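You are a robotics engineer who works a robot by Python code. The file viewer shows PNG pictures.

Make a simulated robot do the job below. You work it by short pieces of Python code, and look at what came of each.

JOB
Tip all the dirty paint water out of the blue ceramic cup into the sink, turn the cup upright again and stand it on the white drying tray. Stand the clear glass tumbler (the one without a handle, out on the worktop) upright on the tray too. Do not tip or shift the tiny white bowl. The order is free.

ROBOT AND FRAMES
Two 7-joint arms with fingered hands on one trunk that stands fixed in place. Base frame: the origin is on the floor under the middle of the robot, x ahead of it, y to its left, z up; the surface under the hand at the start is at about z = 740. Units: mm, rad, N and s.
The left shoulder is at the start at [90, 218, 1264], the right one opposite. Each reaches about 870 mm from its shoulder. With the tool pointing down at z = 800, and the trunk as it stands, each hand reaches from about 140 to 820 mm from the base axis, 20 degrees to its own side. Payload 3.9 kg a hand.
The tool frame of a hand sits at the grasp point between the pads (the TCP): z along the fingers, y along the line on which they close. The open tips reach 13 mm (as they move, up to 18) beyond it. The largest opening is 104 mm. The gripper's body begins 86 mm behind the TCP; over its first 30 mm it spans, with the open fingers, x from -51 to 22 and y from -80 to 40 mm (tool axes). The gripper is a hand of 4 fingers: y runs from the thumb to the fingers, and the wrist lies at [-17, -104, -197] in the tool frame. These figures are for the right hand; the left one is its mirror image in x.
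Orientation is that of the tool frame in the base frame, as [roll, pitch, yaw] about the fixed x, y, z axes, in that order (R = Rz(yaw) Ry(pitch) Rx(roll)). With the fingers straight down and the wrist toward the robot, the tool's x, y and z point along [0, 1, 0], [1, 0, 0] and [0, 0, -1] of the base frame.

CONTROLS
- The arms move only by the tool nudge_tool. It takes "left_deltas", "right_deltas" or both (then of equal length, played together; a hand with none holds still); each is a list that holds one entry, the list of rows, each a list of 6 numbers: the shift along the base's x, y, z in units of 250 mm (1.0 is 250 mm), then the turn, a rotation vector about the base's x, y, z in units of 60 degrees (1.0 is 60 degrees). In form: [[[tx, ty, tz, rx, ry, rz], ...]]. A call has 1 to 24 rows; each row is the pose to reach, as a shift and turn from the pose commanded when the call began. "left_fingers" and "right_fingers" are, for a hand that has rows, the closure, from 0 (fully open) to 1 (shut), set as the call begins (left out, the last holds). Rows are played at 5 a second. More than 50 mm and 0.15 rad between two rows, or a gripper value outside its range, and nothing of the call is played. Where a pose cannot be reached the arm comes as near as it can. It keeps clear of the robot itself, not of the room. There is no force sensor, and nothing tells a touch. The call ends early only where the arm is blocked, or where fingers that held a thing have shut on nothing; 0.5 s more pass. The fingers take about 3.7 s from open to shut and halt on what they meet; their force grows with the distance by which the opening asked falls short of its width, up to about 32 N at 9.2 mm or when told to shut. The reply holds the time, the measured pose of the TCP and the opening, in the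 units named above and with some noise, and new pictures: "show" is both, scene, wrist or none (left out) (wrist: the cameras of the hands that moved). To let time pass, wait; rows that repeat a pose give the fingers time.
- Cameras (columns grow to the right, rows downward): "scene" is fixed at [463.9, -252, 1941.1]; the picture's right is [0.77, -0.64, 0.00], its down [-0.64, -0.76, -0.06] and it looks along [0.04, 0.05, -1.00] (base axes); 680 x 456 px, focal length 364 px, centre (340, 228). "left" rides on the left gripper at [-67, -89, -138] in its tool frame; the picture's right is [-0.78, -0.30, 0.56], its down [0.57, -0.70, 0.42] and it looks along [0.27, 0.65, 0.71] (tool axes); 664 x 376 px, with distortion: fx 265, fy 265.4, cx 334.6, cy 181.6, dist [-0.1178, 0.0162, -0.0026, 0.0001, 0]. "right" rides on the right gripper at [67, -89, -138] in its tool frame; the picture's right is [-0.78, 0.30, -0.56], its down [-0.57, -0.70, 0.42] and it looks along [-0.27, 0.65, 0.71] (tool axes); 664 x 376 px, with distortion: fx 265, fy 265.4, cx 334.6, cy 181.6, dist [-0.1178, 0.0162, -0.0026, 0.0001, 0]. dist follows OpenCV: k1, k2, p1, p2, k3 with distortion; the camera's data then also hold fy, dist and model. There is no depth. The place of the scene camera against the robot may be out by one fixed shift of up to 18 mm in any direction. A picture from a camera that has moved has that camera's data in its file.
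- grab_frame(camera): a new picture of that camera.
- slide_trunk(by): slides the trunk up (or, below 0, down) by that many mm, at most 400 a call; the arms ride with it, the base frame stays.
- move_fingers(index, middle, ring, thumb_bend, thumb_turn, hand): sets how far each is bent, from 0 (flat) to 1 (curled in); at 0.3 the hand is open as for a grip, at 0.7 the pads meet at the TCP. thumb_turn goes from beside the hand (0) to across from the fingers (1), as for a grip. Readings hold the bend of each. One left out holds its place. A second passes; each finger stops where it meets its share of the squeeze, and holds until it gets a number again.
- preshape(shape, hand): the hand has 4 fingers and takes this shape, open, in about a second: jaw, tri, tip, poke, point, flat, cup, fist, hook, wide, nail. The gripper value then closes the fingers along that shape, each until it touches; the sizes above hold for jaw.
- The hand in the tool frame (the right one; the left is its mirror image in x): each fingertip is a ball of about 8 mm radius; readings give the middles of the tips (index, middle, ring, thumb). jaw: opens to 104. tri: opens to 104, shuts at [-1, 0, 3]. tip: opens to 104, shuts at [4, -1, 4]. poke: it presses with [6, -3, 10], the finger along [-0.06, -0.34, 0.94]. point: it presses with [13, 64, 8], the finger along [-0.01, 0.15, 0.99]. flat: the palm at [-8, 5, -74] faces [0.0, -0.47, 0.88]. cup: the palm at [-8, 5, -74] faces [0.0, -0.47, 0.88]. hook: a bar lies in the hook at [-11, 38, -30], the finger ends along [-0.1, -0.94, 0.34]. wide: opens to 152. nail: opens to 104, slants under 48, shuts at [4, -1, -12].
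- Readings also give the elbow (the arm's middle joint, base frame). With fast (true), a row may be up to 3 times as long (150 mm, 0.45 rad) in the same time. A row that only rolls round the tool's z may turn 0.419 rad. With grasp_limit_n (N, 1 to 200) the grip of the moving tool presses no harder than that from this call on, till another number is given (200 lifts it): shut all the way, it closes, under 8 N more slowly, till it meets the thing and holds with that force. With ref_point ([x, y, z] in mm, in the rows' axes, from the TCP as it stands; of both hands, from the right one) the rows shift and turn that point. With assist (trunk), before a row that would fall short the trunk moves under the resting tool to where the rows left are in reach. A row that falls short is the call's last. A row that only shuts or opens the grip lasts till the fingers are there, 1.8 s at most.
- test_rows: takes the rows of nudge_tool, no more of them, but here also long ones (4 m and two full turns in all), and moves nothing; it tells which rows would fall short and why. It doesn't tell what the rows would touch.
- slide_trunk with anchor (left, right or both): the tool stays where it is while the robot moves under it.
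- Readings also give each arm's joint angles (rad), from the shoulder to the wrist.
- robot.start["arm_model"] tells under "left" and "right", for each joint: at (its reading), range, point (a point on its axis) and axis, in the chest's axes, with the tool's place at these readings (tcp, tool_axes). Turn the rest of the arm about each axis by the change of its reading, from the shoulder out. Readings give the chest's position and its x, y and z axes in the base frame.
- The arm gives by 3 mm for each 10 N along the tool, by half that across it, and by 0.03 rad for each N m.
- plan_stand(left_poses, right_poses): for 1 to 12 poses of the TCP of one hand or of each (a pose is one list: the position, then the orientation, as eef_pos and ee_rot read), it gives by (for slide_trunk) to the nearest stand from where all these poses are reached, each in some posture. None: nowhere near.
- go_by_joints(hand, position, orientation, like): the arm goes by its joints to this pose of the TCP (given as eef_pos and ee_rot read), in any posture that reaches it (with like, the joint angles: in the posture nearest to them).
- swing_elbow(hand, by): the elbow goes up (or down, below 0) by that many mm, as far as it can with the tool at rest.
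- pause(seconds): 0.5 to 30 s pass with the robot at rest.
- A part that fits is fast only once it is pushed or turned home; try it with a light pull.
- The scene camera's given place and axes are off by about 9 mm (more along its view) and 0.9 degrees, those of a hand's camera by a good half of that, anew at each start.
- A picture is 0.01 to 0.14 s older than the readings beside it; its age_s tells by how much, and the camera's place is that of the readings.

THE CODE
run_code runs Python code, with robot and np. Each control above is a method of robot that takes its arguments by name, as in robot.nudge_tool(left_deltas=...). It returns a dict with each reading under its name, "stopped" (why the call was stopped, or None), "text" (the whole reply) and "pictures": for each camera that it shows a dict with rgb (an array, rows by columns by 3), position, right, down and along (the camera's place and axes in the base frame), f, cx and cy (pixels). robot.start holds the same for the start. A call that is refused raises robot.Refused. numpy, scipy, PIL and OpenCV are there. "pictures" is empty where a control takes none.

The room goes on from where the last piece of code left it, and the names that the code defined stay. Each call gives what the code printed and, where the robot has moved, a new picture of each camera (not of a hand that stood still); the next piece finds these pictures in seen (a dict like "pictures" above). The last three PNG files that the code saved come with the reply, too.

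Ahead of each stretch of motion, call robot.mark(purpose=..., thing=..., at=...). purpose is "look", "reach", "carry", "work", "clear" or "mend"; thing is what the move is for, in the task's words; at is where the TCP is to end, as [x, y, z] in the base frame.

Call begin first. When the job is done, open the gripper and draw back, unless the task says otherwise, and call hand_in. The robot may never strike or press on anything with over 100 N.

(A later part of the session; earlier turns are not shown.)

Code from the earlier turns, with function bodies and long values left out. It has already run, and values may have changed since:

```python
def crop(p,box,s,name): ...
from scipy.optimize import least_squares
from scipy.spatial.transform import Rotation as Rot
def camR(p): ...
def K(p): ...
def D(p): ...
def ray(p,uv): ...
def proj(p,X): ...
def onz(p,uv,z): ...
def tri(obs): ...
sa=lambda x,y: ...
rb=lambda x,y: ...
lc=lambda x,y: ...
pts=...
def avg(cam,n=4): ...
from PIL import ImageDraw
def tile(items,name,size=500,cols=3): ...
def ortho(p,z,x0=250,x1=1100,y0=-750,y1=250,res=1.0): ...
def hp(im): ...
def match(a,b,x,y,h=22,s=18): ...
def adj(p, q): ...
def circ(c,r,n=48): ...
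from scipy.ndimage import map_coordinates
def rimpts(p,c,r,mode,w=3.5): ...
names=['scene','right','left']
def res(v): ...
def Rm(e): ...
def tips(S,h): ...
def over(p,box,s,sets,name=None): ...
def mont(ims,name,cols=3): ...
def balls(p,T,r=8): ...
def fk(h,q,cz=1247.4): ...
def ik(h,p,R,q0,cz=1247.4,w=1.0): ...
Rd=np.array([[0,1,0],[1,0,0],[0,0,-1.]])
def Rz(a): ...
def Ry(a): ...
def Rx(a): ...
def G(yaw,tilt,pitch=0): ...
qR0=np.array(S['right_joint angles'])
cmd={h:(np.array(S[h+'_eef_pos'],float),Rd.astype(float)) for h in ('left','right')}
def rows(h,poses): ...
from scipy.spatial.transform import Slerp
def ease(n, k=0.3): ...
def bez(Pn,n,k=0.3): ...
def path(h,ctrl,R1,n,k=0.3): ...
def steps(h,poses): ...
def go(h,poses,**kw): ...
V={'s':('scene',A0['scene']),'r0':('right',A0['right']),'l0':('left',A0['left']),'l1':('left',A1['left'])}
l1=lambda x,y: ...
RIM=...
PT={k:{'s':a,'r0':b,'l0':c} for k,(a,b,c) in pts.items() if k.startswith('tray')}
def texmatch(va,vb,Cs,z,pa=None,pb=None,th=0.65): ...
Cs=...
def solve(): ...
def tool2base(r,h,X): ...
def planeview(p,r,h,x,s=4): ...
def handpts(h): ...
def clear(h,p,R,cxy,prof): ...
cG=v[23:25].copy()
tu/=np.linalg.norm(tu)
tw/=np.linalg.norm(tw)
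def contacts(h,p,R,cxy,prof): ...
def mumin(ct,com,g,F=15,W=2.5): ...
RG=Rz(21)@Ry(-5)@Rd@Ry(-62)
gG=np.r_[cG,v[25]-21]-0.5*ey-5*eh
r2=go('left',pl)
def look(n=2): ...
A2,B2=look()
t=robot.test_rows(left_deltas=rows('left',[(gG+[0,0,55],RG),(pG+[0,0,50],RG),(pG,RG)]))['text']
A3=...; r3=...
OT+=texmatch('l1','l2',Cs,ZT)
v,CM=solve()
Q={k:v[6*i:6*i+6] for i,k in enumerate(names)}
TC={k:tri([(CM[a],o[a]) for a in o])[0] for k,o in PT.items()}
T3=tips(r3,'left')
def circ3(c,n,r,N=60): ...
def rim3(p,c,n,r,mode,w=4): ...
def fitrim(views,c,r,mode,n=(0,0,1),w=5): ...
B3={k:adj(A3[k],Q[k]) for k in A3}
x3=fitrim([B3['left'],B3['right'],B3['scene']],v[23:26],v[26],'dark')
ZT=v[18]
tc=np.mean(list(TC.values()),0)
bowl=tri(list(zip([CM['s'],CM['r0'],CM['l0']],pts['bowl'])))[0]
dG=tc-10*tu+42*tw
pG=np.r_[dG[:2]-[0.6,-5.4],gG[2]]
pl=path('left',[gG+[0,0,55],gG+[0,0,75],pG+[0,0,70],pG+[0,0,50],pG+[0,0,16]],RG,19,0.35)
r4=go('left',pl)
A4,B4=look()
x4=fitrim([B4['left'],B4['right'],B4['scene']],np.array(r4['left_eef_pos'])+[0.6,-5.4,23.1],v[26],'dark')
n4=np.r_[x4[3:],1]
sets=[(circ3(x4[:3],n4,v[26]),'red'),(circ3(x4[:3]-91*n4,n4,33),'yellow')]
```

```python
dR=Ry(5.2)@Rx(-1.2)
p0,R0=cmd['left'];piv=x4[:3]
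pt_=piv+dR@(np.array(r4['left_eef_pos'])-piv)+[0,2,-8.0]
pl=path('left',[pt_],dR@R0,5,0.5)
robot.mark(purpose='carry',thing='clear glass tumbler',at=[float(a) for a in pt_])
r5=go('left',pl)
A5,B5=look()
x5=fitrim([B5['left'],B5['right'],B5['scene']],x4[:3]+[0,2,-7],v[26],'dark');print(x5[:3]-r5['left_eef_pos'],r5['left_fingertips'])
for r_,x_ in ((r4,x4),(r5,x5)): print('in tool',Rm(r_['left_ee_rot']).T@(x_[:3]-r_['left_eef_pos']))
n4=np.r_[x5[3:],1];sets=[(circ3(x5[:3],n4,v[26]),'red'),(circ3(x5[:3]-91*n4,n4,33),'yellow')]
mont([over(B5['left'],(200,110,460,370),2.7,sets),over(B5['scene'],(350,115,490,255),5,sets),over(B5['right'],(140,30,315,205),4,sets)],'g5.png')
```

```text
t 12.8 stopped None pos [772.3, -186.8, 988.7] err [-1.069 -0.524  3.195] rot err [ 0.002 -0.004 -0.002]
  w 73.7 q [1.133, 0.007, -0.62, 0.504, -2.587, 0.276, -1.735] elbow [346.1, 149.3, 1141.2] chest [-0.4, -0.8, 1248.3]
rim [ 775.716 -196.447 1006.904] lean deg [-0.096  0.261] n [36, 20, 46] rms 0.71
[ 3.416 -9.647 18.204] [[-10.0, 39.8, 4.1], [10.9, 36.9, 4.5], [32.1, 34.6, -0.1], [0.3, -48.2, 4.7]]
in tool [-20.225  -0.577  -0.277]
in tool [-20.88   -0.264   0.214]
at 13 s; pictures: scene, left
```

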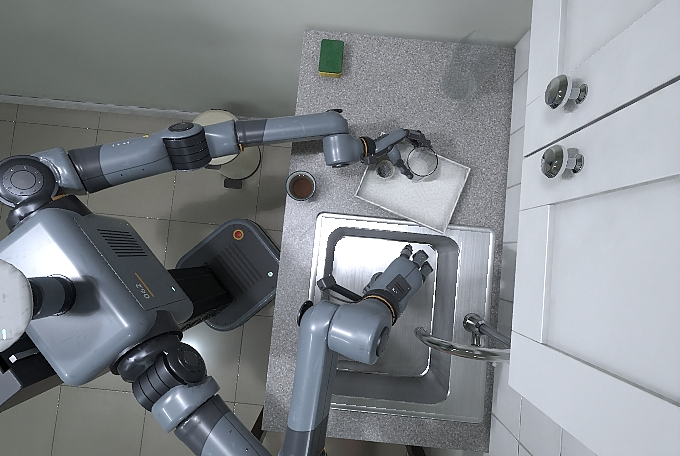

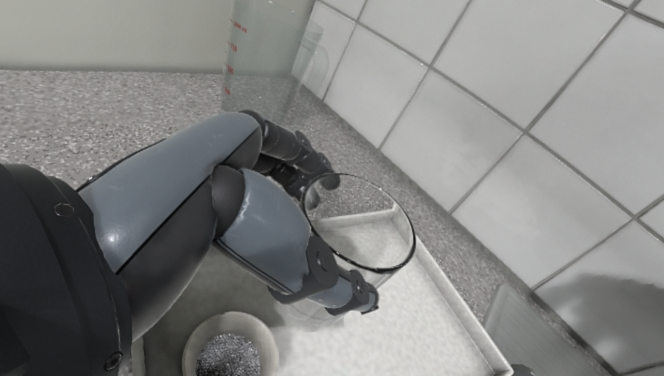

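View /workdir/runs/start0/g5.png

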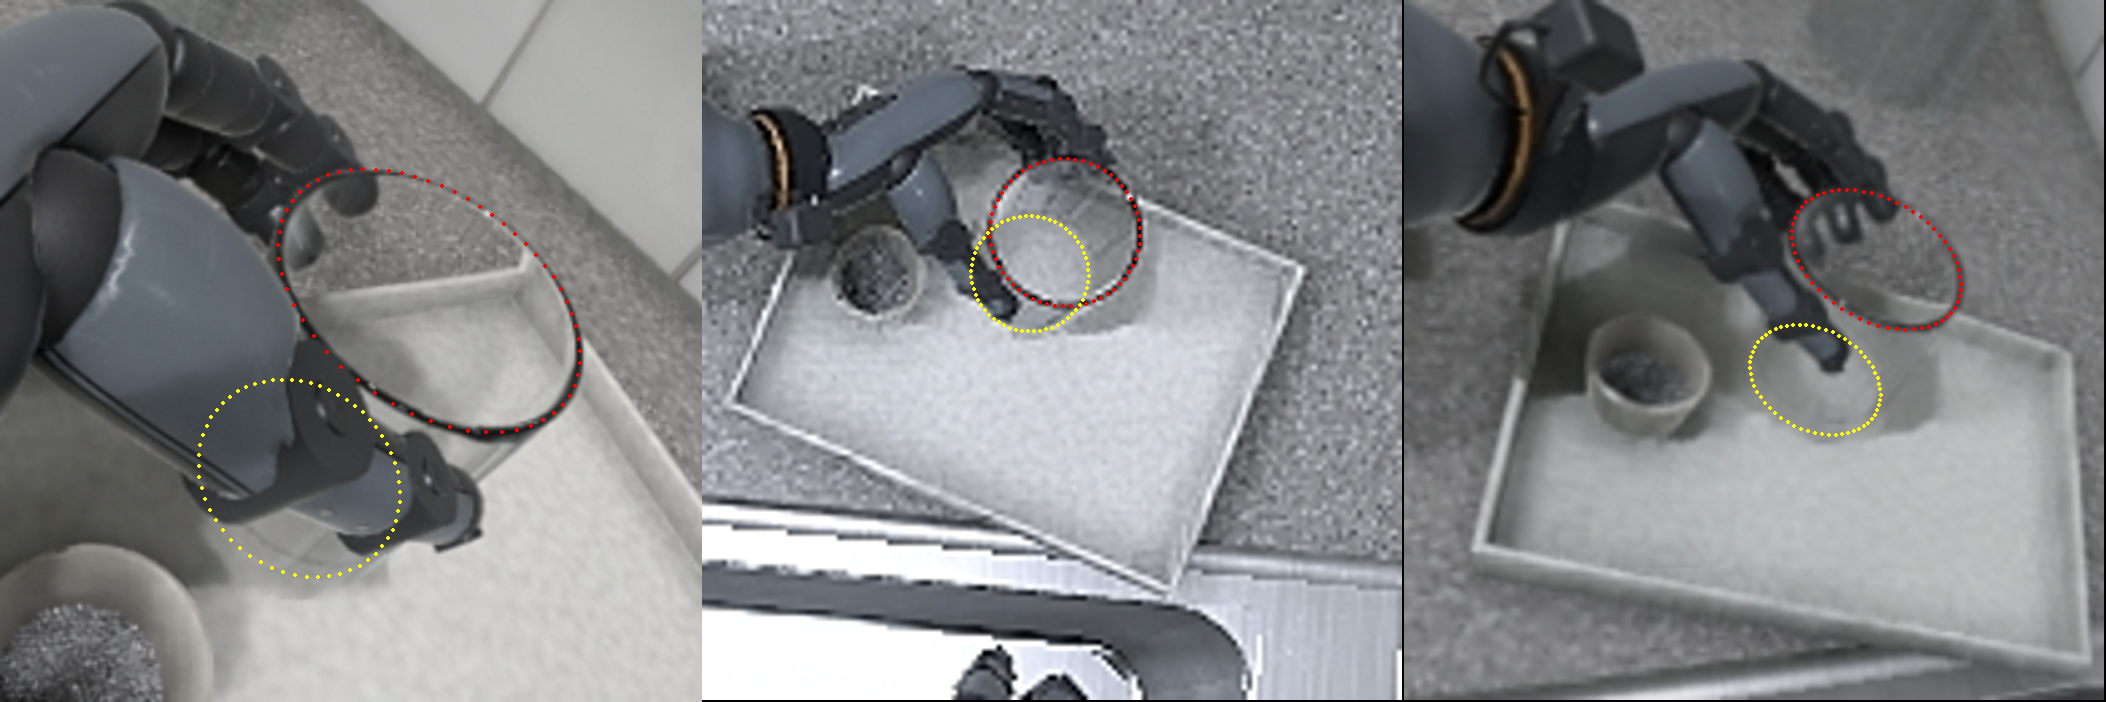

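```python
p0,R0=cmd['left'];pa=np.array(r5['left_eef_pos'])
rest=np.array([590,150,1130.]);Rr=G(5,-28)
Pn,s=bez([pa,pa-85*R0[:,2]+[0,0,15],pa-150*R0[:,2]+[0,0,60],rest],17,0.35)
sl=Slerp([0,1],Rot.from_matrix([R0,Rr]))
pl=[(p0+(pa-p0)*min(1,(i+1)/2),R0) for i in range(5)]+[(p,sl(np.clip((a-0.12)/0.88,0,1)).as_matrix()) for p,a in zip(Pn,s)]
profG2=[(33,916),(40,1008)]
for p,R in pl[4:11]: print(p,clear('left',p,R,x5[:2],profG2))
t=robot.test_rows(left_deltas=rows('left',pl))['text'];print(t,steps('left',pl))
if t.startswith('every'):
    robot.mark(purpose='clear',thing='clear glass tumbler',at=[float(a) for a in rest])
    r6=go('left',pl,left_fingers=0.0)
    A6,B6=look()
    x6=fitrim([B6['left'],B6['right'],B6['scene']],x5[:3],v[26],'dark')
```

```text
[ 772.3 -186.8  988.7] {'thumb': 5.2, 'index': 8.7, 'middle': 15.7, 'ring': 21.7}
[ 772.052 -186.15   989.222] {'thumb': 5.5, 'index': 8.9, 'middle': 15.8, 'ring': 21.9}
[ 770.407 -181.837  992.737] {'thumb': 7.9, 'index': 10.5, 'middle': 16.7, 'ring': 23.7}
[ 766.377 -171.323 1001.588] {'thumb': 14.2, 'index': 14.3, 'middle': 20.0, 'ring': 29.0}
[ 759.527 -153.876 1016.756] {'thumb': 27.2, 'index': 26.7, 'middle': 28.6, 'ring': 40.1}
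[ 749.691 -130.304 1036.852] {'thumb': 52.1, 'index': 50.2, 'middle': 48.3, 'ring': 58.4}
[ 736.985 -102.501 1058.047] {'thumb': 86.2, 'index': 80.0, 'middle': 78.3, 'ring': 86.7}
every row is in reach
left fingertips at the last pose, as now bent (base frame): [[631.0, 142.0, 1131.0], [626.0, 160.0, 1121.0], [621.0, 180.0, 1115.0], [542.0, 143.0, 1127.0]] (np.float64(37.95123880547932), 0.06614503953517926)
t 17.4 stopped None pos [589.3, 148.7, 1129.3] err [-0.7 -1.3 -0.7] rot err [-0.002  0.     0.005]
  w 102.4 q [0.81, 1.281, -0.553, 1.82, -1.782, 1.037, -2.213] elbow [226.6, 469.7, 1223.9] chest [-0.3, -0.6, 1247.8]
rim [ 776.852 -195.916 1006.128] lean deg [0.355 0.762] n [41, 43, 59] rms 0.35
at 17 s; pictures: scene, left
```

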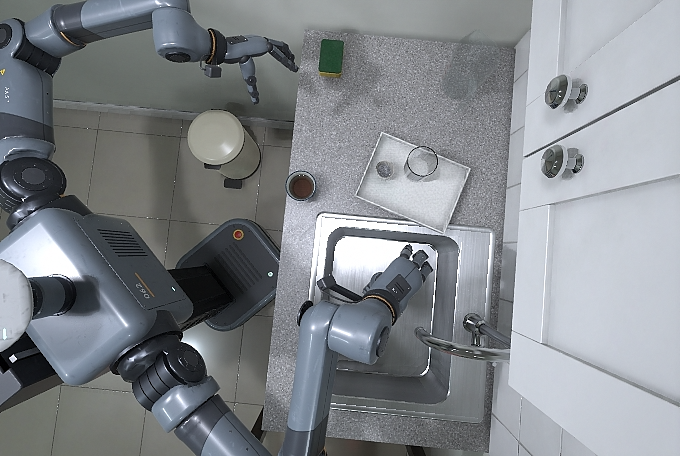

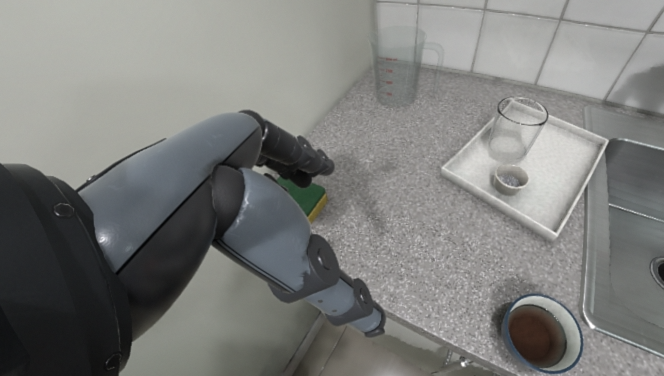

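```python
V['l6']=('left',A6['left']);RIM['C']['l6']=rimpts(B6['left'],v[19:22],v[22],'blue',3)
OT+=texmatch('l0','l6',[(580,-100),(590,-40),(620,20),(650,-60),(700,-20),(700,70),(900,-110),(950,-220),(570,-150)],ZT)
v,CM=solve();Q={k:v[6*i:6*i+6] for i,k in enumerate(names)};ZT=v[18]
cC=v[19:22].copy()
sets=[(circ(cC,41.8),'red'),(circ(cC-[0,0,16],35.5),'cyan'),(circ(cC-[0,0,40],25),'yellow')]
mont([over(CM['l6'],(490,276,590,376),7,[]),over(CM['r0'],(0,110,100,210),7,[]),over(CM['l0'],(490,235,590,335),7,[]),over(CM['l6'],(490,276,590,376),7,sets),over(CM['r0'],(0,110,100,210),7,sets),over(CM['l0'],(490,235,590,335),7,sets)],'c1.png')
```

```text
(580, -100) [ 0.94 -1.3   0.24] (590, -40) [ 0.94 -1.41  0.13] (620, 20) [ 0.94 -1.63  0.13] (650, -60) [ 0.95 -1.53  0.41] (700, -20) [ 0.97 -1.85  0.3 ] (700, 70) [ 0.89 -2.15  0.02] (900, -110) [ 0.93 -2.69  1.29] (950, -220) [ 0.84 -3.53  2.05] (570, -150) [ 0.98 -1.18  0.33] 
[[-4.026 -3.651 12.425 -0.005  0.002  0.012]
 [-2.509  1.305 -8.265  0.002  0.004  0.   ]
 [-1.836  1.849  2.63   0.002 -0.003 -0.024]] 
 [ 910.818  496.014  -36.597  957.844   40.219  799.01    34.163 1001.84    38.478] 
 [1.796 2.854 1.134 1.768 0.176 2.885 1.191 1.597 0.169] 1.0867620667331912 
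 [[-0.012 -0.011  0.018 -0.     0.     0.   ]
 [-0.082  0.045 -0.092  0.     0.     0.   ]
 [-0.072 -0.125  0.223  0.002 -0.    -0.001]
 [ 0.883  0.34  -0.487  0.    -0.001 -0.   ]
 [-0.525 -0.04   0.342 -0.001  0.001  0.002]
 [-0.224 -0.101 -0.061 -0.001  0.    -0.001]]
at 17 s; pictures: none, as the robot has not moved
```

View /workdir/runs/start0/c1.png

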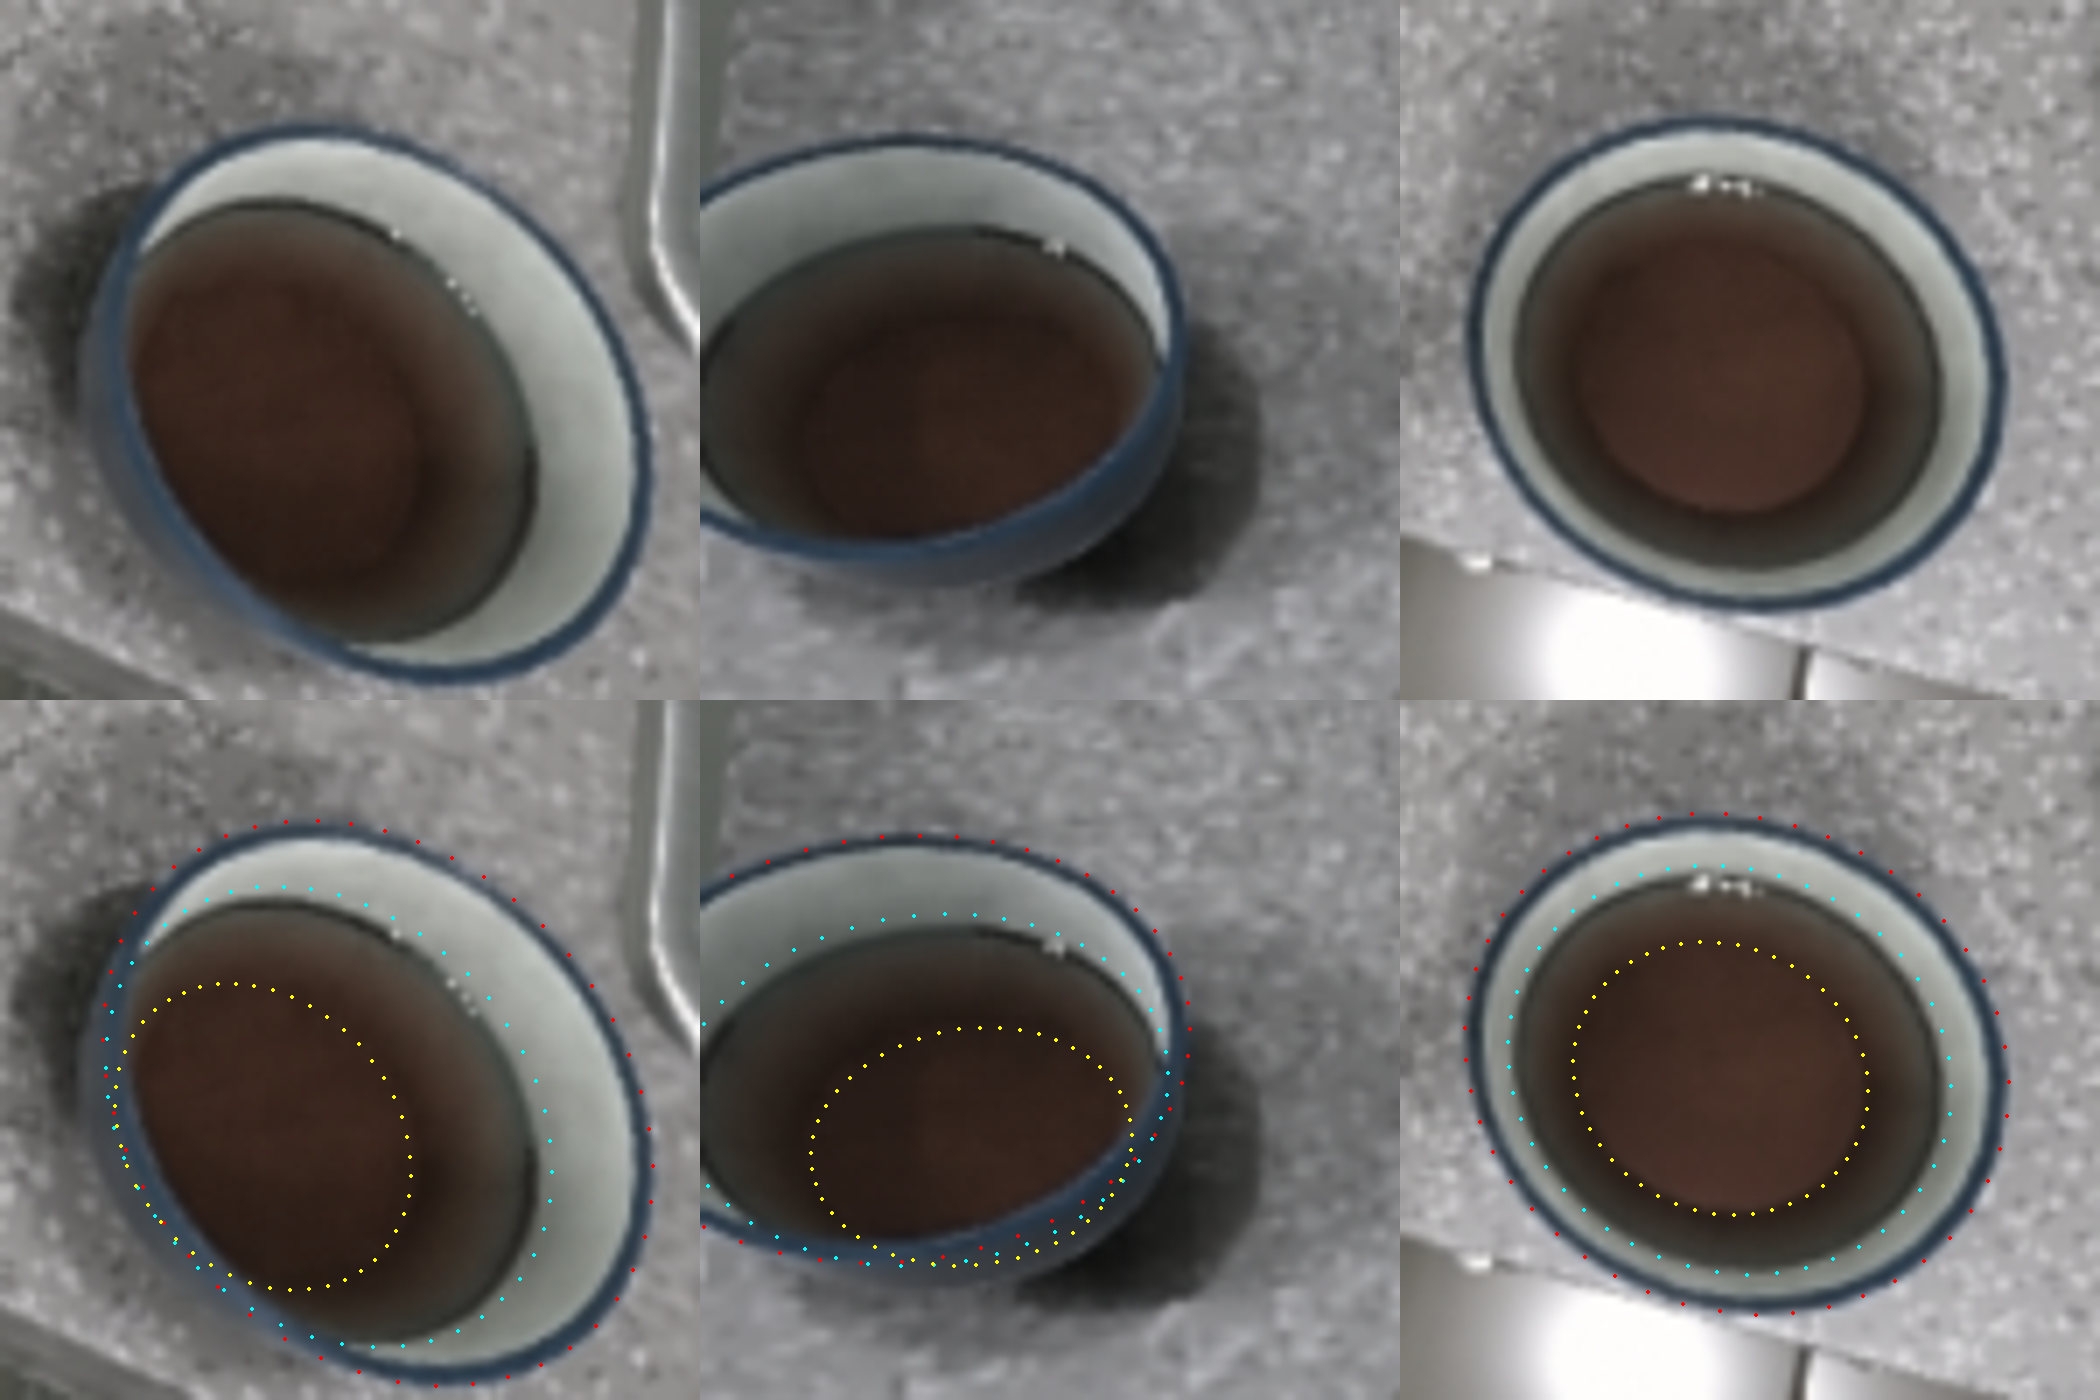

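```python
sp=tri([(CM['s'],(418.2,332)),(CM['r0'],(394,343.5))])[0];tb=tri([(CM['s'],(472,322)),(CM['r0'],(378,298))])[0];print(sp,tb)
tb=onz(CM['s'],(472,322),913)
SK={n:onz(CM['s'],uv,912)[:2] for n,uv in dict(fl=(328,225),bl=(460,236),br=(447,405),fr=(315,393)).items()};print(SK)
mid=(sp[:2]+tb[:2])/2;ra=np.linalg.norm(sp[:2]-tb[:2])/2
FA=np.array([np.r_[mid+(sp[:2]-mid)*np.cos(a),sp[2]+25+ra*np.sin(a)] for a in np.linspace(0,np.pi,25)]+[sp,sp+[0,0,12]]+[np.r_[tb[:2],z] for z in np.linspace(913,sp[2]+25,15)])
mont([over(CM['s'],(380,260,540,420),4,[(FA,'red')]),over(CM['r0'],(350,216,560,376),4,[(FA,'red')])],'c2.png')
def segd(a,b,X):
    t=np.clip((X-a)@(b-a)/((b-a)@(b-a)),0,1);return np.linalg.norm(X-a-t[:,None]*(b-a),axis=1).min()
def sinkd(p):
    c=[SK[k] for k in ('fl','bl','br','fr')];o=[]
    for a,b in zip(c,c[1:]+c[:1]):
        e=(b-a)/np.linalg.norm(b-a);o.append(round(float(-(e[0]*(p[1]-a[1])-e[1]*(p[0]-a[0])))))
    return o
def sim(poses,q,cz=1247.5,every=3):
    for i,(p,R) in enumerate(poses):
        q,e=ik('right',np.array(p),R,q,cz);P=fk('right',q,cz)[2]
        d=min(segd(P[3],P[4],FA)-55,segd(P[4],P[5],FA)-55,segd(P[5],P[6],FA)-65,segd(P[6],p+R@[-15,35,-72],FA)-42,segd(p+R@[-35,60,-40],p+R@[-35,60,0],FA)-15)-13
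        if i%every==every-1 or i==len(poses)-1: print(i,np.round(p),q.round(2),round(e,1),'elb',P[3].round(),'wr',P[5].round(),'cam',(p+R@[67,-89,-138]).round(),'tap',round(d))
    return q
profC=[(22,ZT),(28,cC[2]-40),(33,cC[2]-30),(37.4,cC[2]-18),(39.6,cC[2]-10),(41.5,cC[2]+0.5)]
for tilt,pit,dep,dy,dh in [(0,0,10,0,-5),(20,0,10,0,-5),(20,0,10,2,-5),(20,0,8,2,-5),(20,3,10,1,-5),(30,0,10,2,-5),(30,3,10,1,-5),(30,3,10,1,-2),(25,3,10,1,-4)]:
    R=Ry(-pit)@Rd@Ry(tilt);p=cC-[dy,dh,dep];ct=contacts('right',p,R,cC[:2],profC)
    print(tilt,pit,dep,dy,dh,clear('right',p,R,cC[:2],profC),[mumin(ct,cC-[0,0,28],g,15,1.7) for g in ([0,0,-1],[0,.94,.34])],[round(c[0][2]-cC[2]) for c in ct.values()])
```

```text
[ 486.958 -489.535 1108.281] [ 627.131 -629.693  888.867]
{'fl': array([ 486.352, -163.04 ]), 'bl': array([ 752.203, -420.355]), 'br': array([ 427.144, -745.856]), 'fr': array([ 170.371, -495.272])}
0 0 10 0 -5 {'thumb': 0.3, 'index': 7.4, 'middle': 13.1, 'ring': 18.8} [np.float64(0.45), np.float64(0.35)] [0, 0, -13, -10]
20 0 10 0 -5 {'thumb': -0.6, 'index': 7.2, 'middle': 13.7, 'ring': 20.8} [np.float64(0.65), np.float64(0.55)] [0, 0, -17, -20]
20 0 10 2 -5 {'thumb': 1.0, 'index': 5.3, 'middle': 11.8, 'ring': 19.0} [np.float64(0.55), np.float64(0.45)] [0, 0, -17, -20]
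20 0 8 2 -5 {'thumb': 2.2, 'index': 6.1, 'middle': 11.3, 'ring': 18.5} [np.float64(0.45), np.float64(0.4)] [0, 0, -15, -18]
20 3 10 1 -5 {'thumb': -0.4, 'index': 6.6, 'middle': 12.3, 'ring': 19.5} [np.float64(0.3), np.float64(0.25)] [0, 0, -14, -18]
30 0 10 2 -5 {'thumb': 0.4, 'index': 5.2, 'middle': 12.1, 'ring': 19.6} [np.float64(0.35), np.float64(0.3)] [0, 0, -18, -26]
30 3 10 1 -5 {'thumb': -0.8, 'index': 6.6, 'middle': 12.6, 'ring': 20.3} [np.float64(0.2), np.float64(0.25)] [0, 0, -16, -24]
30 3 10 1 -2 {'thumb': -0.5, 'index': 6.1, 'middle': 12.9, 'ring': 21.4} [np.float64(0.2), np.float64(0.3)] [0, 0, -16, -23]
25 3 10 1 -4 {'thumb': -0.5, 'index': 6.4, 'middle': 12.6, 'ring': 20.4} [np.float64(0.25), np.float64(0.2)] [0, 0, -15, -21]
at 17 s; pictures: c2.png
```

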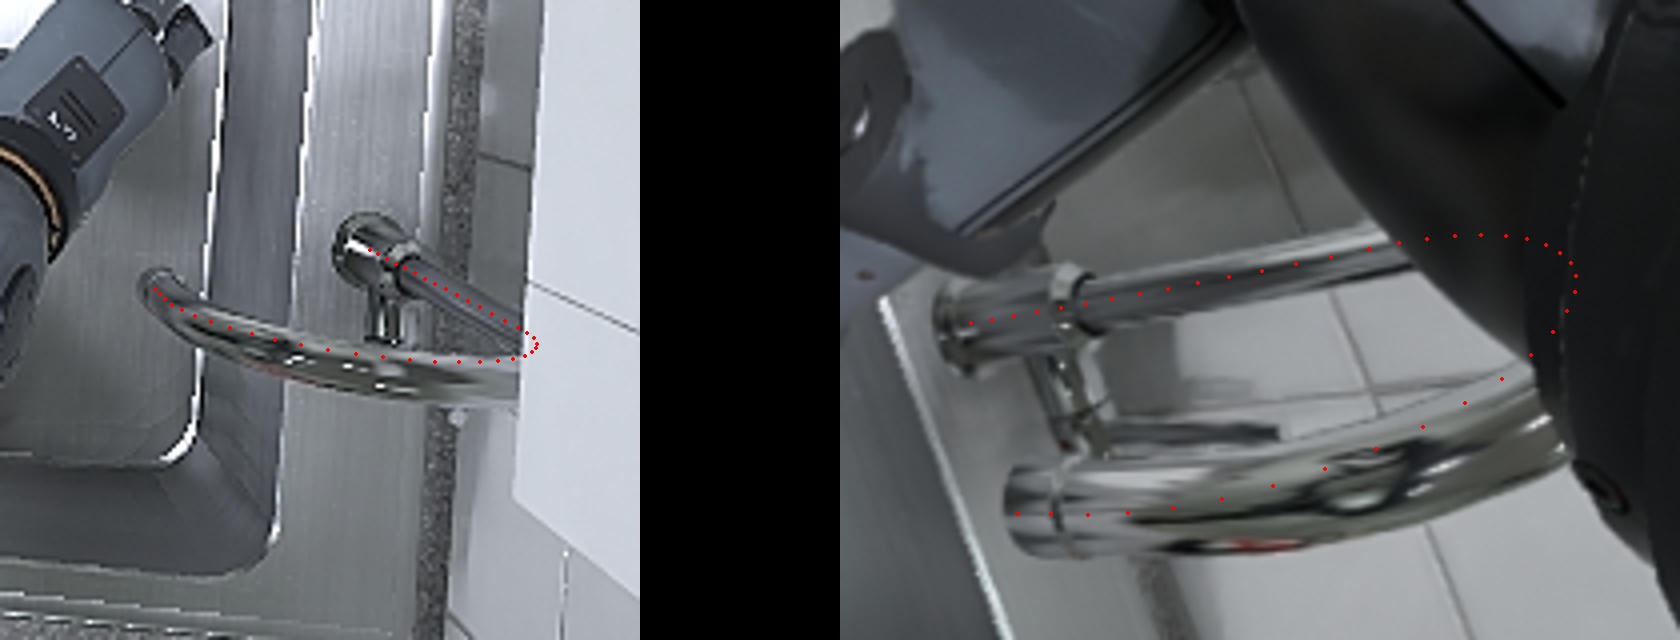

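View /workdir/runs/start0/c2.png

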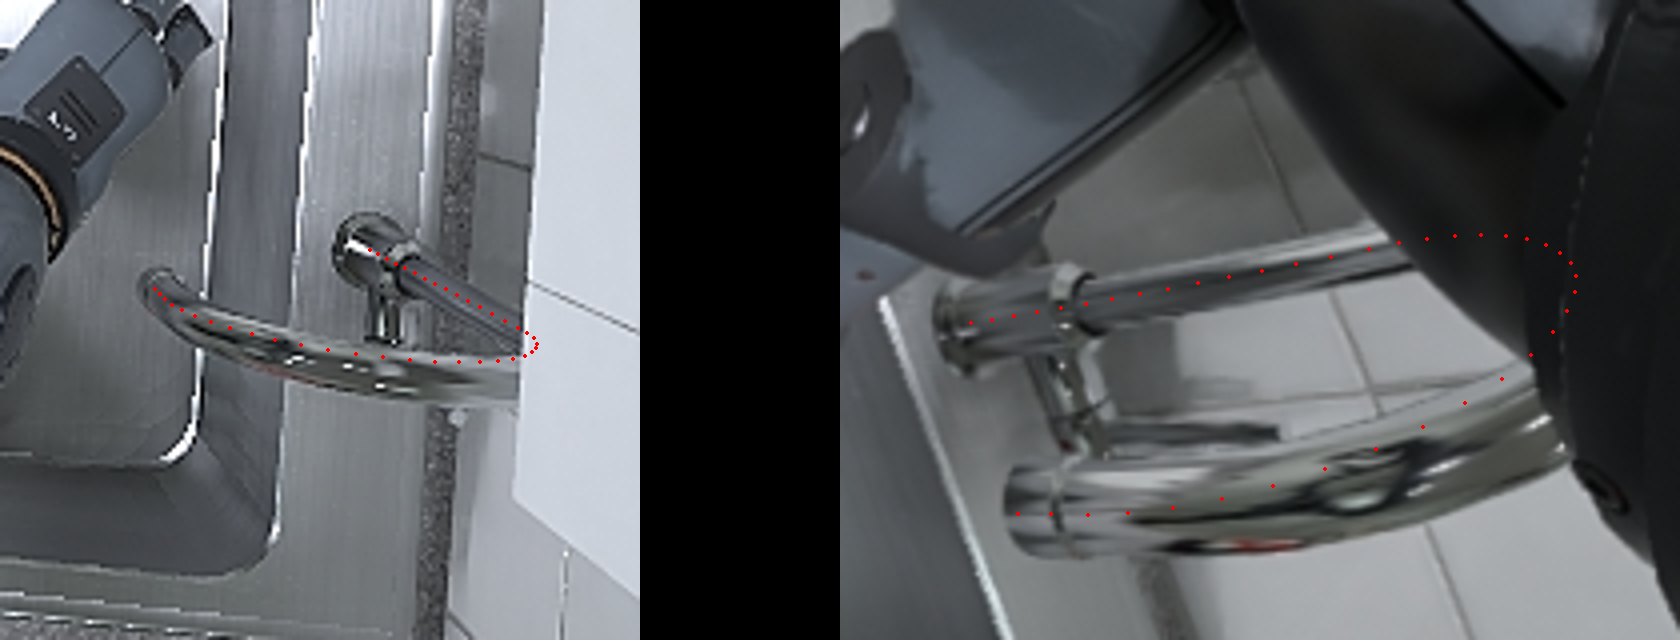

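```python
FA=np.array([np.r_[mid+(sp[:2]-mid)*np.cos(a),sp[2]+50+ra*np.sin(a)] for a in np.linspace(0,np.pi,25)]+[sp,sp+[0,0,17],sp+[0,0,34]]+[np.r_[tb[:2],z] for z in np.linspace(913,sp[2]+50,15)])
s2=adj(A2['scene'],Q['scene']);s3=adj(A3['scene'],Q['scene']);s6=adj(A6['scene'],Q['scene']);s5=adj(A5['scene'],Q['scene'])
ims=[planeview(s6,r6,'left',-12),planeview(s6,r6,'left',0),planeview(s2,r2,'left',-12),planeview(s3,r3,'left',-6)]
for im in ims[:3]:
    d=ImageDraw.Draw(im)
    for k in ('thumb','index'):
        for x,y,z,r in handpts('left')[k][[0,7,15,23,-1]]: d.ellipse([(y+100-r)*4,(z+120-r)*4,(y+100+r)*4,(z+120+r)*4],outline='cyan')
mont(ims,'c3.png',2)
```

```text
at 17 s; pictures: c3.png
```

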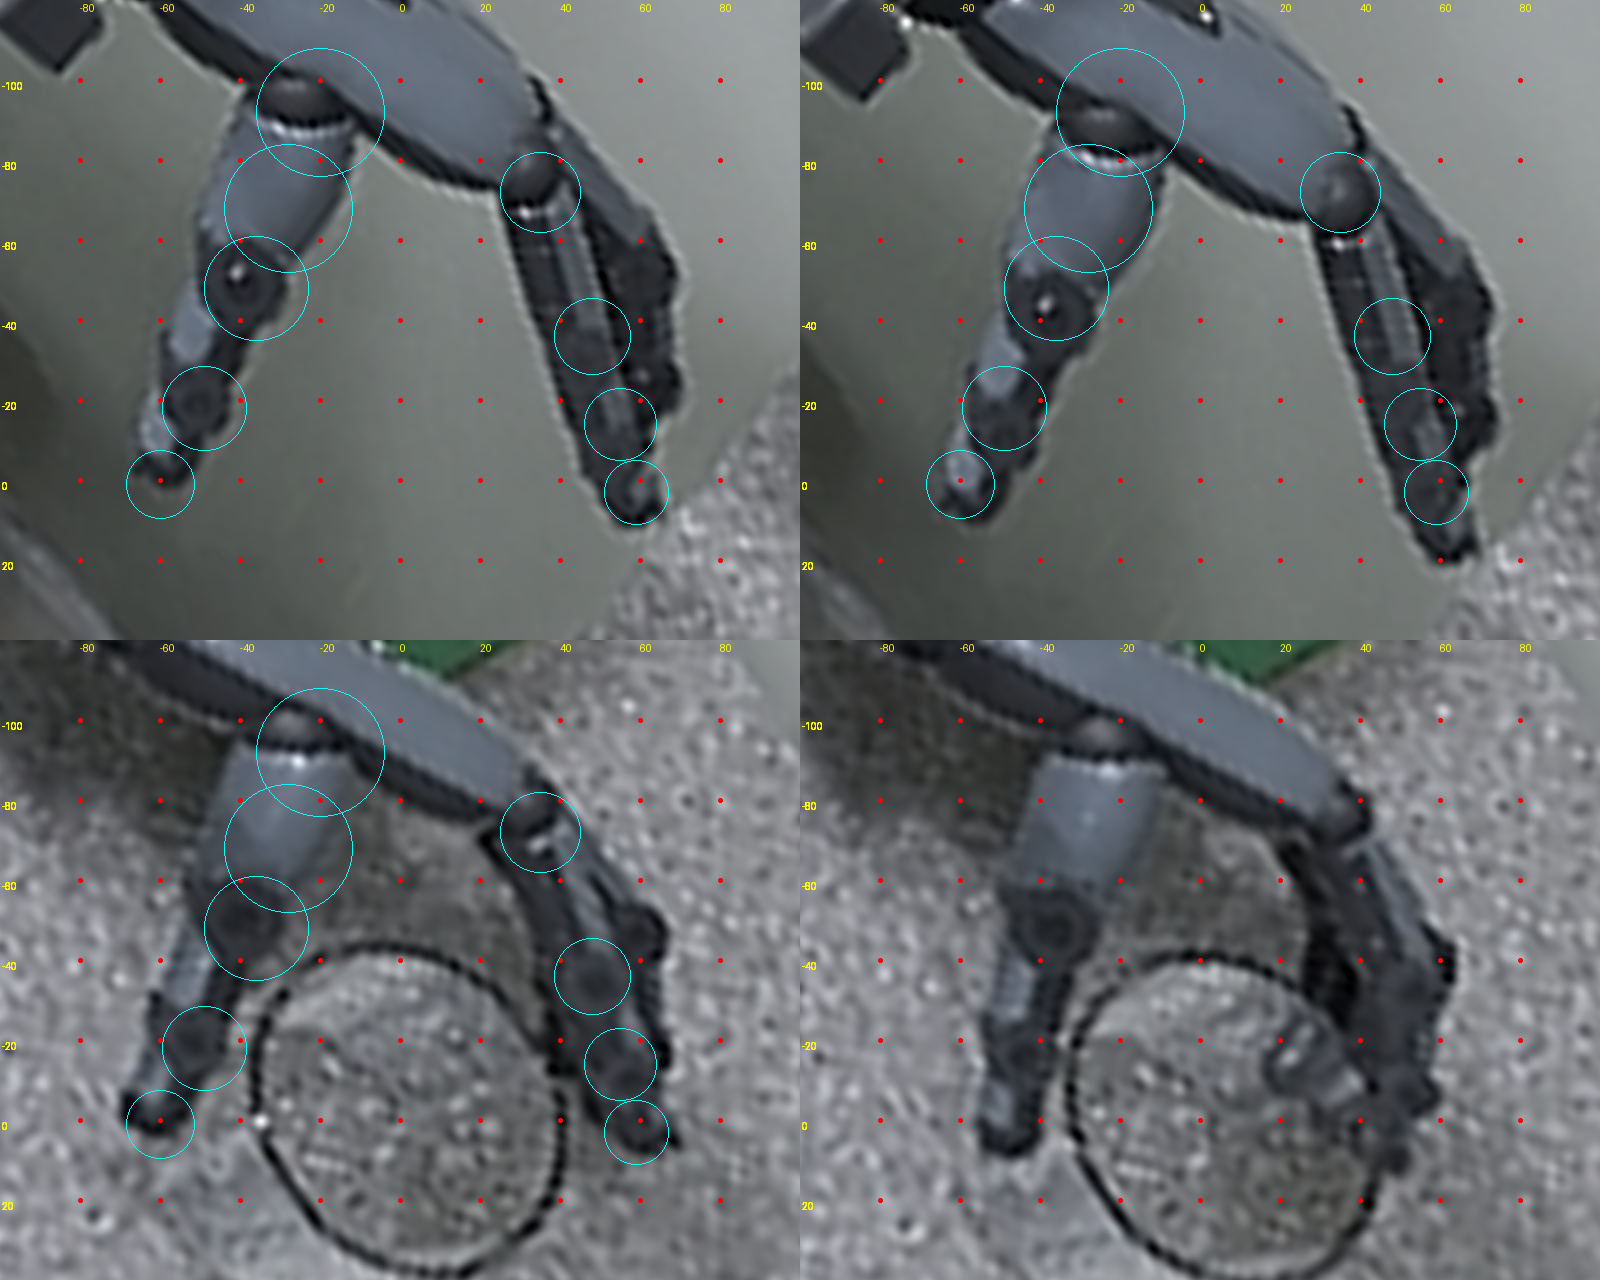

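```python
R_g=Ry(-3)@Rd@Ry(25)      # hand in cup frame (cup frame: origin rim centre, +y pours)
p_g=np.array([-1.0,4.0,-12.0])
lip=np.array([0,41.,0])
def cuppose(c,yaw,tip=0,at=np.zeros(3)):
    Rc=Rz(yaw)@Rx(-tip);return (np.array(c,float)+Rc@(p_g-at),Rc@R_g)
def plan(y0,y1,y2,y3,L0,L1,cz,verbose=True):
    save=cmd['right'];out=[]
    pg,Rg=cuppose(cC,y0);pre=pg-70*Rg[:,2]
    a=path('right',[pre-70*Rg[:,2],pre],Rg,12)+[(pg,Rg)];cmd['right']=a[-1]
    ps,Rs=cuppose(L0,y1,0,lip);b=path('right',[pg+[0,0,50],ps],Rs,8)
    c=[cuppose(np.array(L0)+(np.array(L1)-L0)*s,y1+(y2-y1)*s,115*s,lip) for s in np.linspace(0,1,13)[1:]]
    cmd['right']=save;return a,b,c
for y0,y1,y2 in [(-15,-15,-15),(-15,-15,10),(0,0,0)]:
    a,b,c=plan(y0,y1,y2,0,[475,-325,990],[475,-345,1000],1247.5);print('=====',y0,y1,y2,sinkd([475,-325]))
    q=sim(a,qR0,every=4);q=sim(b,q,every=4);q=sim(c,q,every=2)
    print(robot.test_rows(right_deltas=rows('right',a[2::2]+b[1::2]+c))['text'])
```

```text
===== -15 -15 -15 [124, 264, 335, 103]
3 [ 501. -260. 1159.] [ 0.25  1.67 -0.    2.41  1.29 -1.2   1.09] 0.0 elb [ 118. -508. 1285.] wr [ 389. -292. 1350.] cam [ 412. -203. 1301.] tap 160
7 [ 485. -122. 1073.] [ 0.24  0.35 -0.38  2.46  0.17 -1.79  0.95] 0.0 elb [ 170. -308.  987.] wr [ 359. -177. 1249.] cam [ 394.  -84. 1221.] tap 257
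11 [ 485.  -60. 1009.] [ 0.1   0.3  -0.61  2.35 -0.07 -1.53  1.13] 0.0 elb [ 124. -292.  970.] wr [ 350. -126. 1174.] cam [ 392.  -33. 1158.] tap 307
12 [496. -32. 946.] [ 0.05  0.29 -0.69  2.18 -0.17 -1.33  1.19] 0.0 elb [ 109. -287.  967.] wr [ 361.  -98. 1111.] cam [ 403.   -5. 1094.] tap 332
3 [ 481. -191.  983.] [-0.16  0.49 -0.24  2.43  0.26 -1.32  0.92] 0.0 elb [  51. -352.  988.] wr [ 346. -256. 1148.] cam [ 388. -163. 1131.] tap 185
7 [ 464. -360.  978.] [-0.32  0.58  0.3   2.32  0.8  -1.22  0.54] 0.0 elb [   4. -388. 1017.] wr [ 330. -426. 1143.] cam [ 371. -333. 1127.] tap 44
1 [ 464. -366.  992.] [-0.25  0.73  0.15  2.38  0.52 -1.38  0.63] 0.0 elb [  29. -419. 1037.] wr [ 345. -374. 1181.] cam [ 384. -291. 1132.] tap 48
3 [ 465. -367. 1007.] [-0.12  0.89 -0.07  2.39  0.29 -1.59  0.69] 0.0 elb [  69. -446. 1061.] wr [ 362. -313. 1197.] cam [ 395. -251. 1122.] tap 66
5 [ 466. -364. 1020.] [ 0.09  0.98 -0.36  2.35  0.1  -1.81  0.67] 0.0 elb [ 121. -457. 1082.] wr [ 379. -251. 1191.] cam [ 405. -216. 1098.] tap 84
7 [ 469. -358. 1030.] [ 0.19  0.71 -0.5   2.18 -0.38 -1.96  0.31] 0.0 elb [ 150. -399. 1029.] wr [ 395. -195. 1164.] cam [ 413. -192. 1062.] tap 88
9 [ 472. -349. 1036.] [ 0.23  0.59 -0.61  2.   -0.73 -1.96  0.08] 0.0 elb [ 161. -367. 1011.] wr [ 408. -152. 1117.] cam [ 416. -182. 1019.] tap 102
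11 [ 475. -340. 1039.] [ 0.26  0.59 -0.73  1.82 -0.96 -1.96 -0.04] 0.0 elb [ 170. -362. 1012.] wr [ 415. -126. 1058.] cam [ 416. -186.  974.] tap 121
every row is in reach
right fingertips at the last pose, as now bent (base frame): [[531.0, -355.0, 1025.0], [533.0, -356.0, 1048.0], [533.0, -352.0, 1072.0], [416.0, -328.0, 1040.0]]
===== -15 -15 10 [124, 264, 335, 103]
3 [ 501. -260. 1159.] [ 0.25  1.67 -0.    2.41  1.29 -1.2   1.09] 0.0 elb [ 118. -508. 1285.] wr [ 389. -292. 1350.] cam [ 412. -203. 1301.] tap 160
7 [ 485. -122. 1073.] [ 0.24  0.35 -0.38  2.46  0.17 -1.79  0.95] 0.0 elb [ 170. -308.  987.] wr [ 359. -177. 1249.] cam [ 394.  -84. 1221.] tap 257
11 [ 485.  -60. 1009.] [ 0.1   0.3  -0.61  2.35 -0.07 -1.53  1.13] 0.0 elb [ 124. -292.  970.] wr [ 350. -126. 1174.] cam [ 392.  -33. 1158.] tap 307
12 [496. -32. 946.] [ 0.05  0.29 -0.69  2.18 -0.17 -1.33  1.19] 0.0 elb [ 109. -287.  967.] wr [ 361.  -98. 1111.] cam [ 403.   -5. 1094.] tap 332
3 [ 481. -191.  983.] [-0.16  0.49 -0.24  2.43  0.26 -1.32  0.92] 0.0 elb [  51. -352.  988.] wr [ 346. -256. 1148.] cam [ 388. -163. 1131.] tap 185
7 [ 464. -360.  978.] [-0.32  0.58  0.3   2.32  0.8  -1.22  0.54] 0.0 elb [   4. -388. 1017.] wr [ 330. -426. 1143.] cam [ 371. -333. 1127.] tap 44
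1 [ 467. -366.  992.] [-0.25  0.75  0.17  2.36  0.6  -1.35  0.56] 0.0 elb [  29. -423. 1041.] wr [ 348. -383. 1181.] cam [ 381. -298. 1132.] tap 48
3 [ 470. -368. 1007.] [-0.16  0.91 -0.02  2.39  0.39 -1.48  0.55] 0.0 elb [  59. -451. 1068.] wr [ 360. -329. 1197.] cam [ 384. -263. 1122.] tap 70
5 [ 473. -365. 1020.] [-0.03  1.04 -0.26  2.39  0.15 -1.6   0.53] 0.0 elb [  92. -468. 1093.] wr [ 363. -273. 1191.] cam [ 381. -234. 1098.] tap 97
7 [ 475. -359. 1030.] [ 0.11  1.1  -0.55  2.37 -0.12 -1.71  0.46] 0.0 elb [ 122. -472. 1105.] wr [ 357. -224. 1164.] cam [ 374. -216. 1062.] tap 106
9 [ 475. -350. 1036.] [ 0.22  1.1  -0.82  2.29 -0.42 -1.77  0.35] 0.0 elb [ 142. -468. 1107.] wr [ 344. -188. 1117.] cam [ 363. -213. 1019.] tap 123
11 [ 473. -340. 1039.] [ 0.29  1.09 -1.04  2.17 -0.73 -1.8   0.25] 0.0 elb [ 153. -464. 1106.] wr [ 328. -172. 1058.] cam [ 355. -226.  974.] tap 144
every row is in reach
right fingertips at the last pose, as now bent (base frame): [[530.0, -330.0, 1025.0], [532.0, -331.0, 1048.0], [531.0, -327.0, 1072.0], [414.0, -354.0, 1040.0]]
===== 0 0 0 [124, 264, 335, 103]
3 [ 505. -261. 1159.] [ 0.28  1.65 -0.02  2.38  1.34 -1.19  0.99] 0.0 elb [ 122. -508. 1279.] wr [ 398. -300. 1350.] cam [ 414. -210. 1302.] tap 158
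7 [ 494. -124. 1073.] [ 0.31  0.82 -0.37  2.46  0.64 -1.5   1.09] 0.0 elb [ 181. -421. 1064.] wr [ 382. -202. 1249.] cam [ 399. -104. 1221.] tap 205
11 [ 492.  -62. 1009.] [ 0.23  0.7  -0.59  2.38  0.37 -1.3   1.17] 0.0 elb [ 162. -393. 1029.] wr [ 378. -160. 1174.] cam [ 395.  -60. 1158.] tap 241
12 [495. -33. 946.] [ 0.2   0.62 -0.73  2.23  0.2  -1.17  1.19] 0.0 elb [ 151. -372. 1011.] wr [ 382. -131. 1111.] cam [ 398.  -30. 1094.] tap 268
3 [ 485. -191.  983.] [-0.11  0.93 -0.22  2.39  0.69 -1.04  0.91] 0.0 elb [  71. -451. 1068.] wr [ 372. -290. 1148.] cam [ 388. -189. 1131.] tap 153
7 [ 474. -362.  978.] [-0.37  0.99  0.28  2.18  1.26 -0.98  0.37] 0.0 elb [  11. -468. 1101.] wr [ 361. -460. 1143.] cam [ 377. -360. 1127.] tap 25
1 [ 474. -367.  992.] [-0.35  1.09  0.19  2.31  0.89 -1.07  0.53] 0.0 elb [  22. -482. 1123.] wr [ 361. -406. 1181.] cam [ 377. -316. 1132.] tap 45
3 [ 474. -368. 1007.] [-0.26  1.22  0.01  2.39  0.57 -1.23  0.66] 0.0 elb [  49. -495. 1147.] wr [ 361. -343. 1197.] cam [ 377. -274. 1122.] tap 72
5 [ 474. -365. 1020.] [-0.03  1.3  -0.31  2.42  0.29 -1.47  0.7 ] 0.0 elb [  92. -499. 1161.] wr [ 361. -278. 1191.] cam [ 377. -238. 1098.] tap 99
7 [ 474. -359. 1030.] [ 0.22  1.23 -0.67  2.38 -0.02 -1.73  0.61] 0.0 elb [ 138. -486. 1143.] wr [ 361. -220. 1164.] cam [ 377. -213. 1062.] tap 104
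9 [ 474. -350. 1036.] [ 0.39  1.13 -0.96  2.26 -0.31 -1.92  0.46] 0.0 elb [ 174. -467. 1125.] wr [ 361. -175. 1117.] cam [ 377. -202. 1019.] tap 117
11 [ 474. -340. 1039.] [ 0.37  0.97 -1.04  2.07 -0.69 -1.96  0.2 ] 0.0 elb [ 179. -440. 1085.] wr [ 361. -149. 1058.] cam [ 377. -207.  974.] tap 135
every row is in reach
right fingertips at the last pose, as now bent (base frame): [[532.0, -340.0, 1025.0], [534.0, -341.0, 1048.0], [533.0, -337.0, 1072.0], [413.0, -344.0, 1040.0]]
at 17 s; pictures: scene
```

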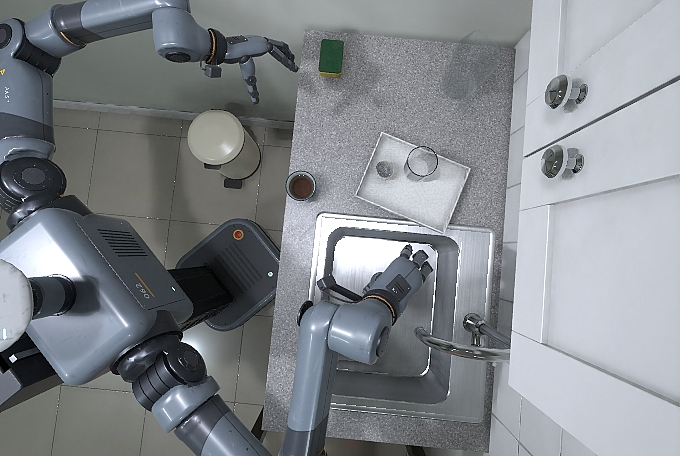

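```python
TC={k:tri([(CM[a],o[a]) for a in o])[0] for k,o in PT.items()};tc=np.mean(list(TC.values()),0)
dC=tc+52*tu-38*tw;dC[2]=cC[2]+5.2;print(dC,np.linalg.norm(dC[:2]-x6[:2]))
y0,y1,y2,y3=10,-10,18,-30;L0=np.array([495,-325,975.]);L1=np.array([495,-345,995.])
a,b,c=plan(y0,y1,y2,y3,L0,L1,1247.5);print(sinkd(L0),sinkd(L1))
pg,Rg=cuppose(cC,y0);pre=pg-70*Rg[:,2]
a=path('right',[[530,-200,1110],pre-45*Rg[:,2],pre],Rg,13);print(steps('right',a))
q=sim(a+[(pg,Rg)],qR0,every=2);q=sim(b,q,every=2);q=sim(c,q,every=3)
d=[cuppose([495,-345,1020],10,70),cuppose([540,-330,1025],0,30),cuppose([630,-305,1025],-15,5),cuppose(dC+[0,0,50],y3),cuppose(dC,y3)]
q=sim(d,q,every=1)
print(robot.test_rows(right_deltas=rows('right',a[2::2]+[(pg,Rg)]+b[1::2]+c[1::2]+d))['text'])
```

```text
[ 732.497 -282.864  963.044] 97.60827289881745
[110, 249, 349, 118] [125, 235, 334, 132]
(np.float64(37.31473979963428), 0.05236137155963384)
1 [ 514. -327. 1193.] [ 0.16  1.68  0.18  2.23  1.45 -1.27  0.76] 0.0 elb [ 110. -508. 1291.] wr [ 409. -349. 1389.] cam [ 424. -264. 1332.] tap 118
3 [ 517. -275. 1160.] [ 0.33  1.62 -0.06  2.31  1.37 -1.2   0.89] 0.0 elb [ 128. -508. 1274.] wr [ 413. -315. 1353.] cam [ 425. -226. 1303.] tap 143
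5 [ 516. -211. 1121.] [ 0.43  1.46 -0.28  2.38  1.19 -1.18  1.01] 0.0 elb [ 156. -502. 1232.] wr [ 414. -274. 1309.] cam [ 422. -180. 1268.] tap 166
7 [ 510. -148. 1081.] [ 0.47  1.29 -0.46  2.41  0.99 -1.14  1.12] 0.0 elb [ 179. -488. 1186.] wr [ 410. -233. 1262.] cam [ 415. -135. 1230.] tap 167
9 [ 501.  -89. 1039.] [ 0.45  1.12 -0.63  2.4   0.76 -1.09  1.19] 0.0 elb [ 193. -466. 1138.] wr [ 404. -195. 1211.] cam [ 405.  -94. 1188.] tap 179
11 [ 496.  -63. 1011.] [ 0.42  1.04 -0.71  2.36  0.65 -1.03  1.21] 0.0 elb [ 191. -453. 1113.] wr [ 402. -179. 1177.] cam [ 400.  -77. 1160.] tap 189
13 [494. -33. 946.] [ 0.37  0.89 -0.85  2.24  0.43 -0.97  1.22] 0.0 elb [ 188. -425. 1072.] wr [ 400. -149. 1111.] cam [ 398.  -47. 1094.] tap 214
1 [494. -71. 970.] [ 0.32  1.   -0.75  2.32  0.5  -0.97  1.24] 0.0 elb [ 171. -450. 1094.] wr [ 393. -183. 1136.] cam [ 397.  -81. 1119.] tap 202
3 [ 491. -192.  975.] [ 0.    1.32 -0.43  2.37  0.67 -0.75  1.22] 0.0 elb [  97. -500. 1164.] wr [ 378. -290. 1141.] cam [ 394. -189. 1124.] tap 149
5 [ 489. -312.  968.] [-0.42  1.49 -0.04  2.26  0.88 -0.5   1.11] 0.0 elb [  44. -511. 1222.] wr [ 364. -396. 1133.] cam [ 393. -298. 1116.] tap 60
7 [ 488. -361.  963.] [-0.56  1.52  0.09  2.19  1.   -0.43  1.02] 0.0 elb [  33. -511. 1238.] wr [ 359. -438. 1128.] cam [ 393. -342. 1112.] tap 34
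2 [ 492. -368.  987.] [-0.36  1.73 -0.06  2.29  0.71 -0.75  1.11] 0.0 elb [  75. -511. 1286.] wr [ 379. -369. 1179.] cam [ 399. -290. 1116.] tap 59
5 [ 496. -365. 1010.] [ 0.14  1.54 -0.53  2.38  0.37 -1.27  0.86] 0.0 elb [ 113. -510. 1229.] wr [ 377. -287. 1181.] cam [ 391. -246. 1088.] tap 106
8 [ 497. -354. 1026.] [ 0.34  1.35 -0.9   2.35 -0.14 -1.58  0.59] 0.0 elb [ 148. -495. 1178.] wr [ 355. -220. 1135.] cam [ 373. -227. 1033.] tap 132
11 [ 493. -341. 1034.] [ 0.41  1.25 -1.2   2.19 -0.67 -1.69  0.4 ] 0.0 elb [ 164. -482. 1150.] wr [ 326. -194. 1053.] cam [ 359. -244.  969.] tap 158
0 [ 496. -355. 1012.] [ 0.16  1.4  -0.62  2.38  0.11 -1.4   0.67] 0.0 elb [ 120. -503. 1186.] wr [ 363. -255. 1161.] cam [ 376. -234. 1061.] tap 132
1 [ 539. -333. 1013.] [ 0.09  1.23 -0.22  2.22  0.71 -1.2   0.73] 0.0 elb [ 117. -492. 1148.] wr [ 426. -335. 1205.] cam [ 442. -256. 1140.] tap 76
2 [ 630. -302. 1013.] [ 0.31  0.97 -0.26  1.92  0.75 -1.11  0.94] 0.0 elb [ 173. -451. 1096.] wr [ 499. -353. 1186.] cam [ 540. -262. 1160.] tap 60
3 [ 734. -279. 1001.] [ 0.6   0.72 -0.42  1.53  0.49 -1.09  1.18] 0.0 elb [ 255. -385. 1085.] wr [ 586. -307. 1166.] cam [ 651. -228. 1150.] tap 89
4 [ 734. -279.  951.] [ 0.55  0.68 -0.45  1.46  0.43 -0.98  1.19] 0.0 elb [ 247. -378. 1070.] wr [ 586. -307. 1116.] cam [ 651. -228. 1100.] tap 94
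every row is in reach
right fingertips at the last pose, as now bent (base frame): [[790.0, -297.0, 956.0], [781.0, -316.0, 945.0], [769.0, -336.0, 939.0], [681.0, -248.0, 946.0]]
at 17 s; pictures: scene
```

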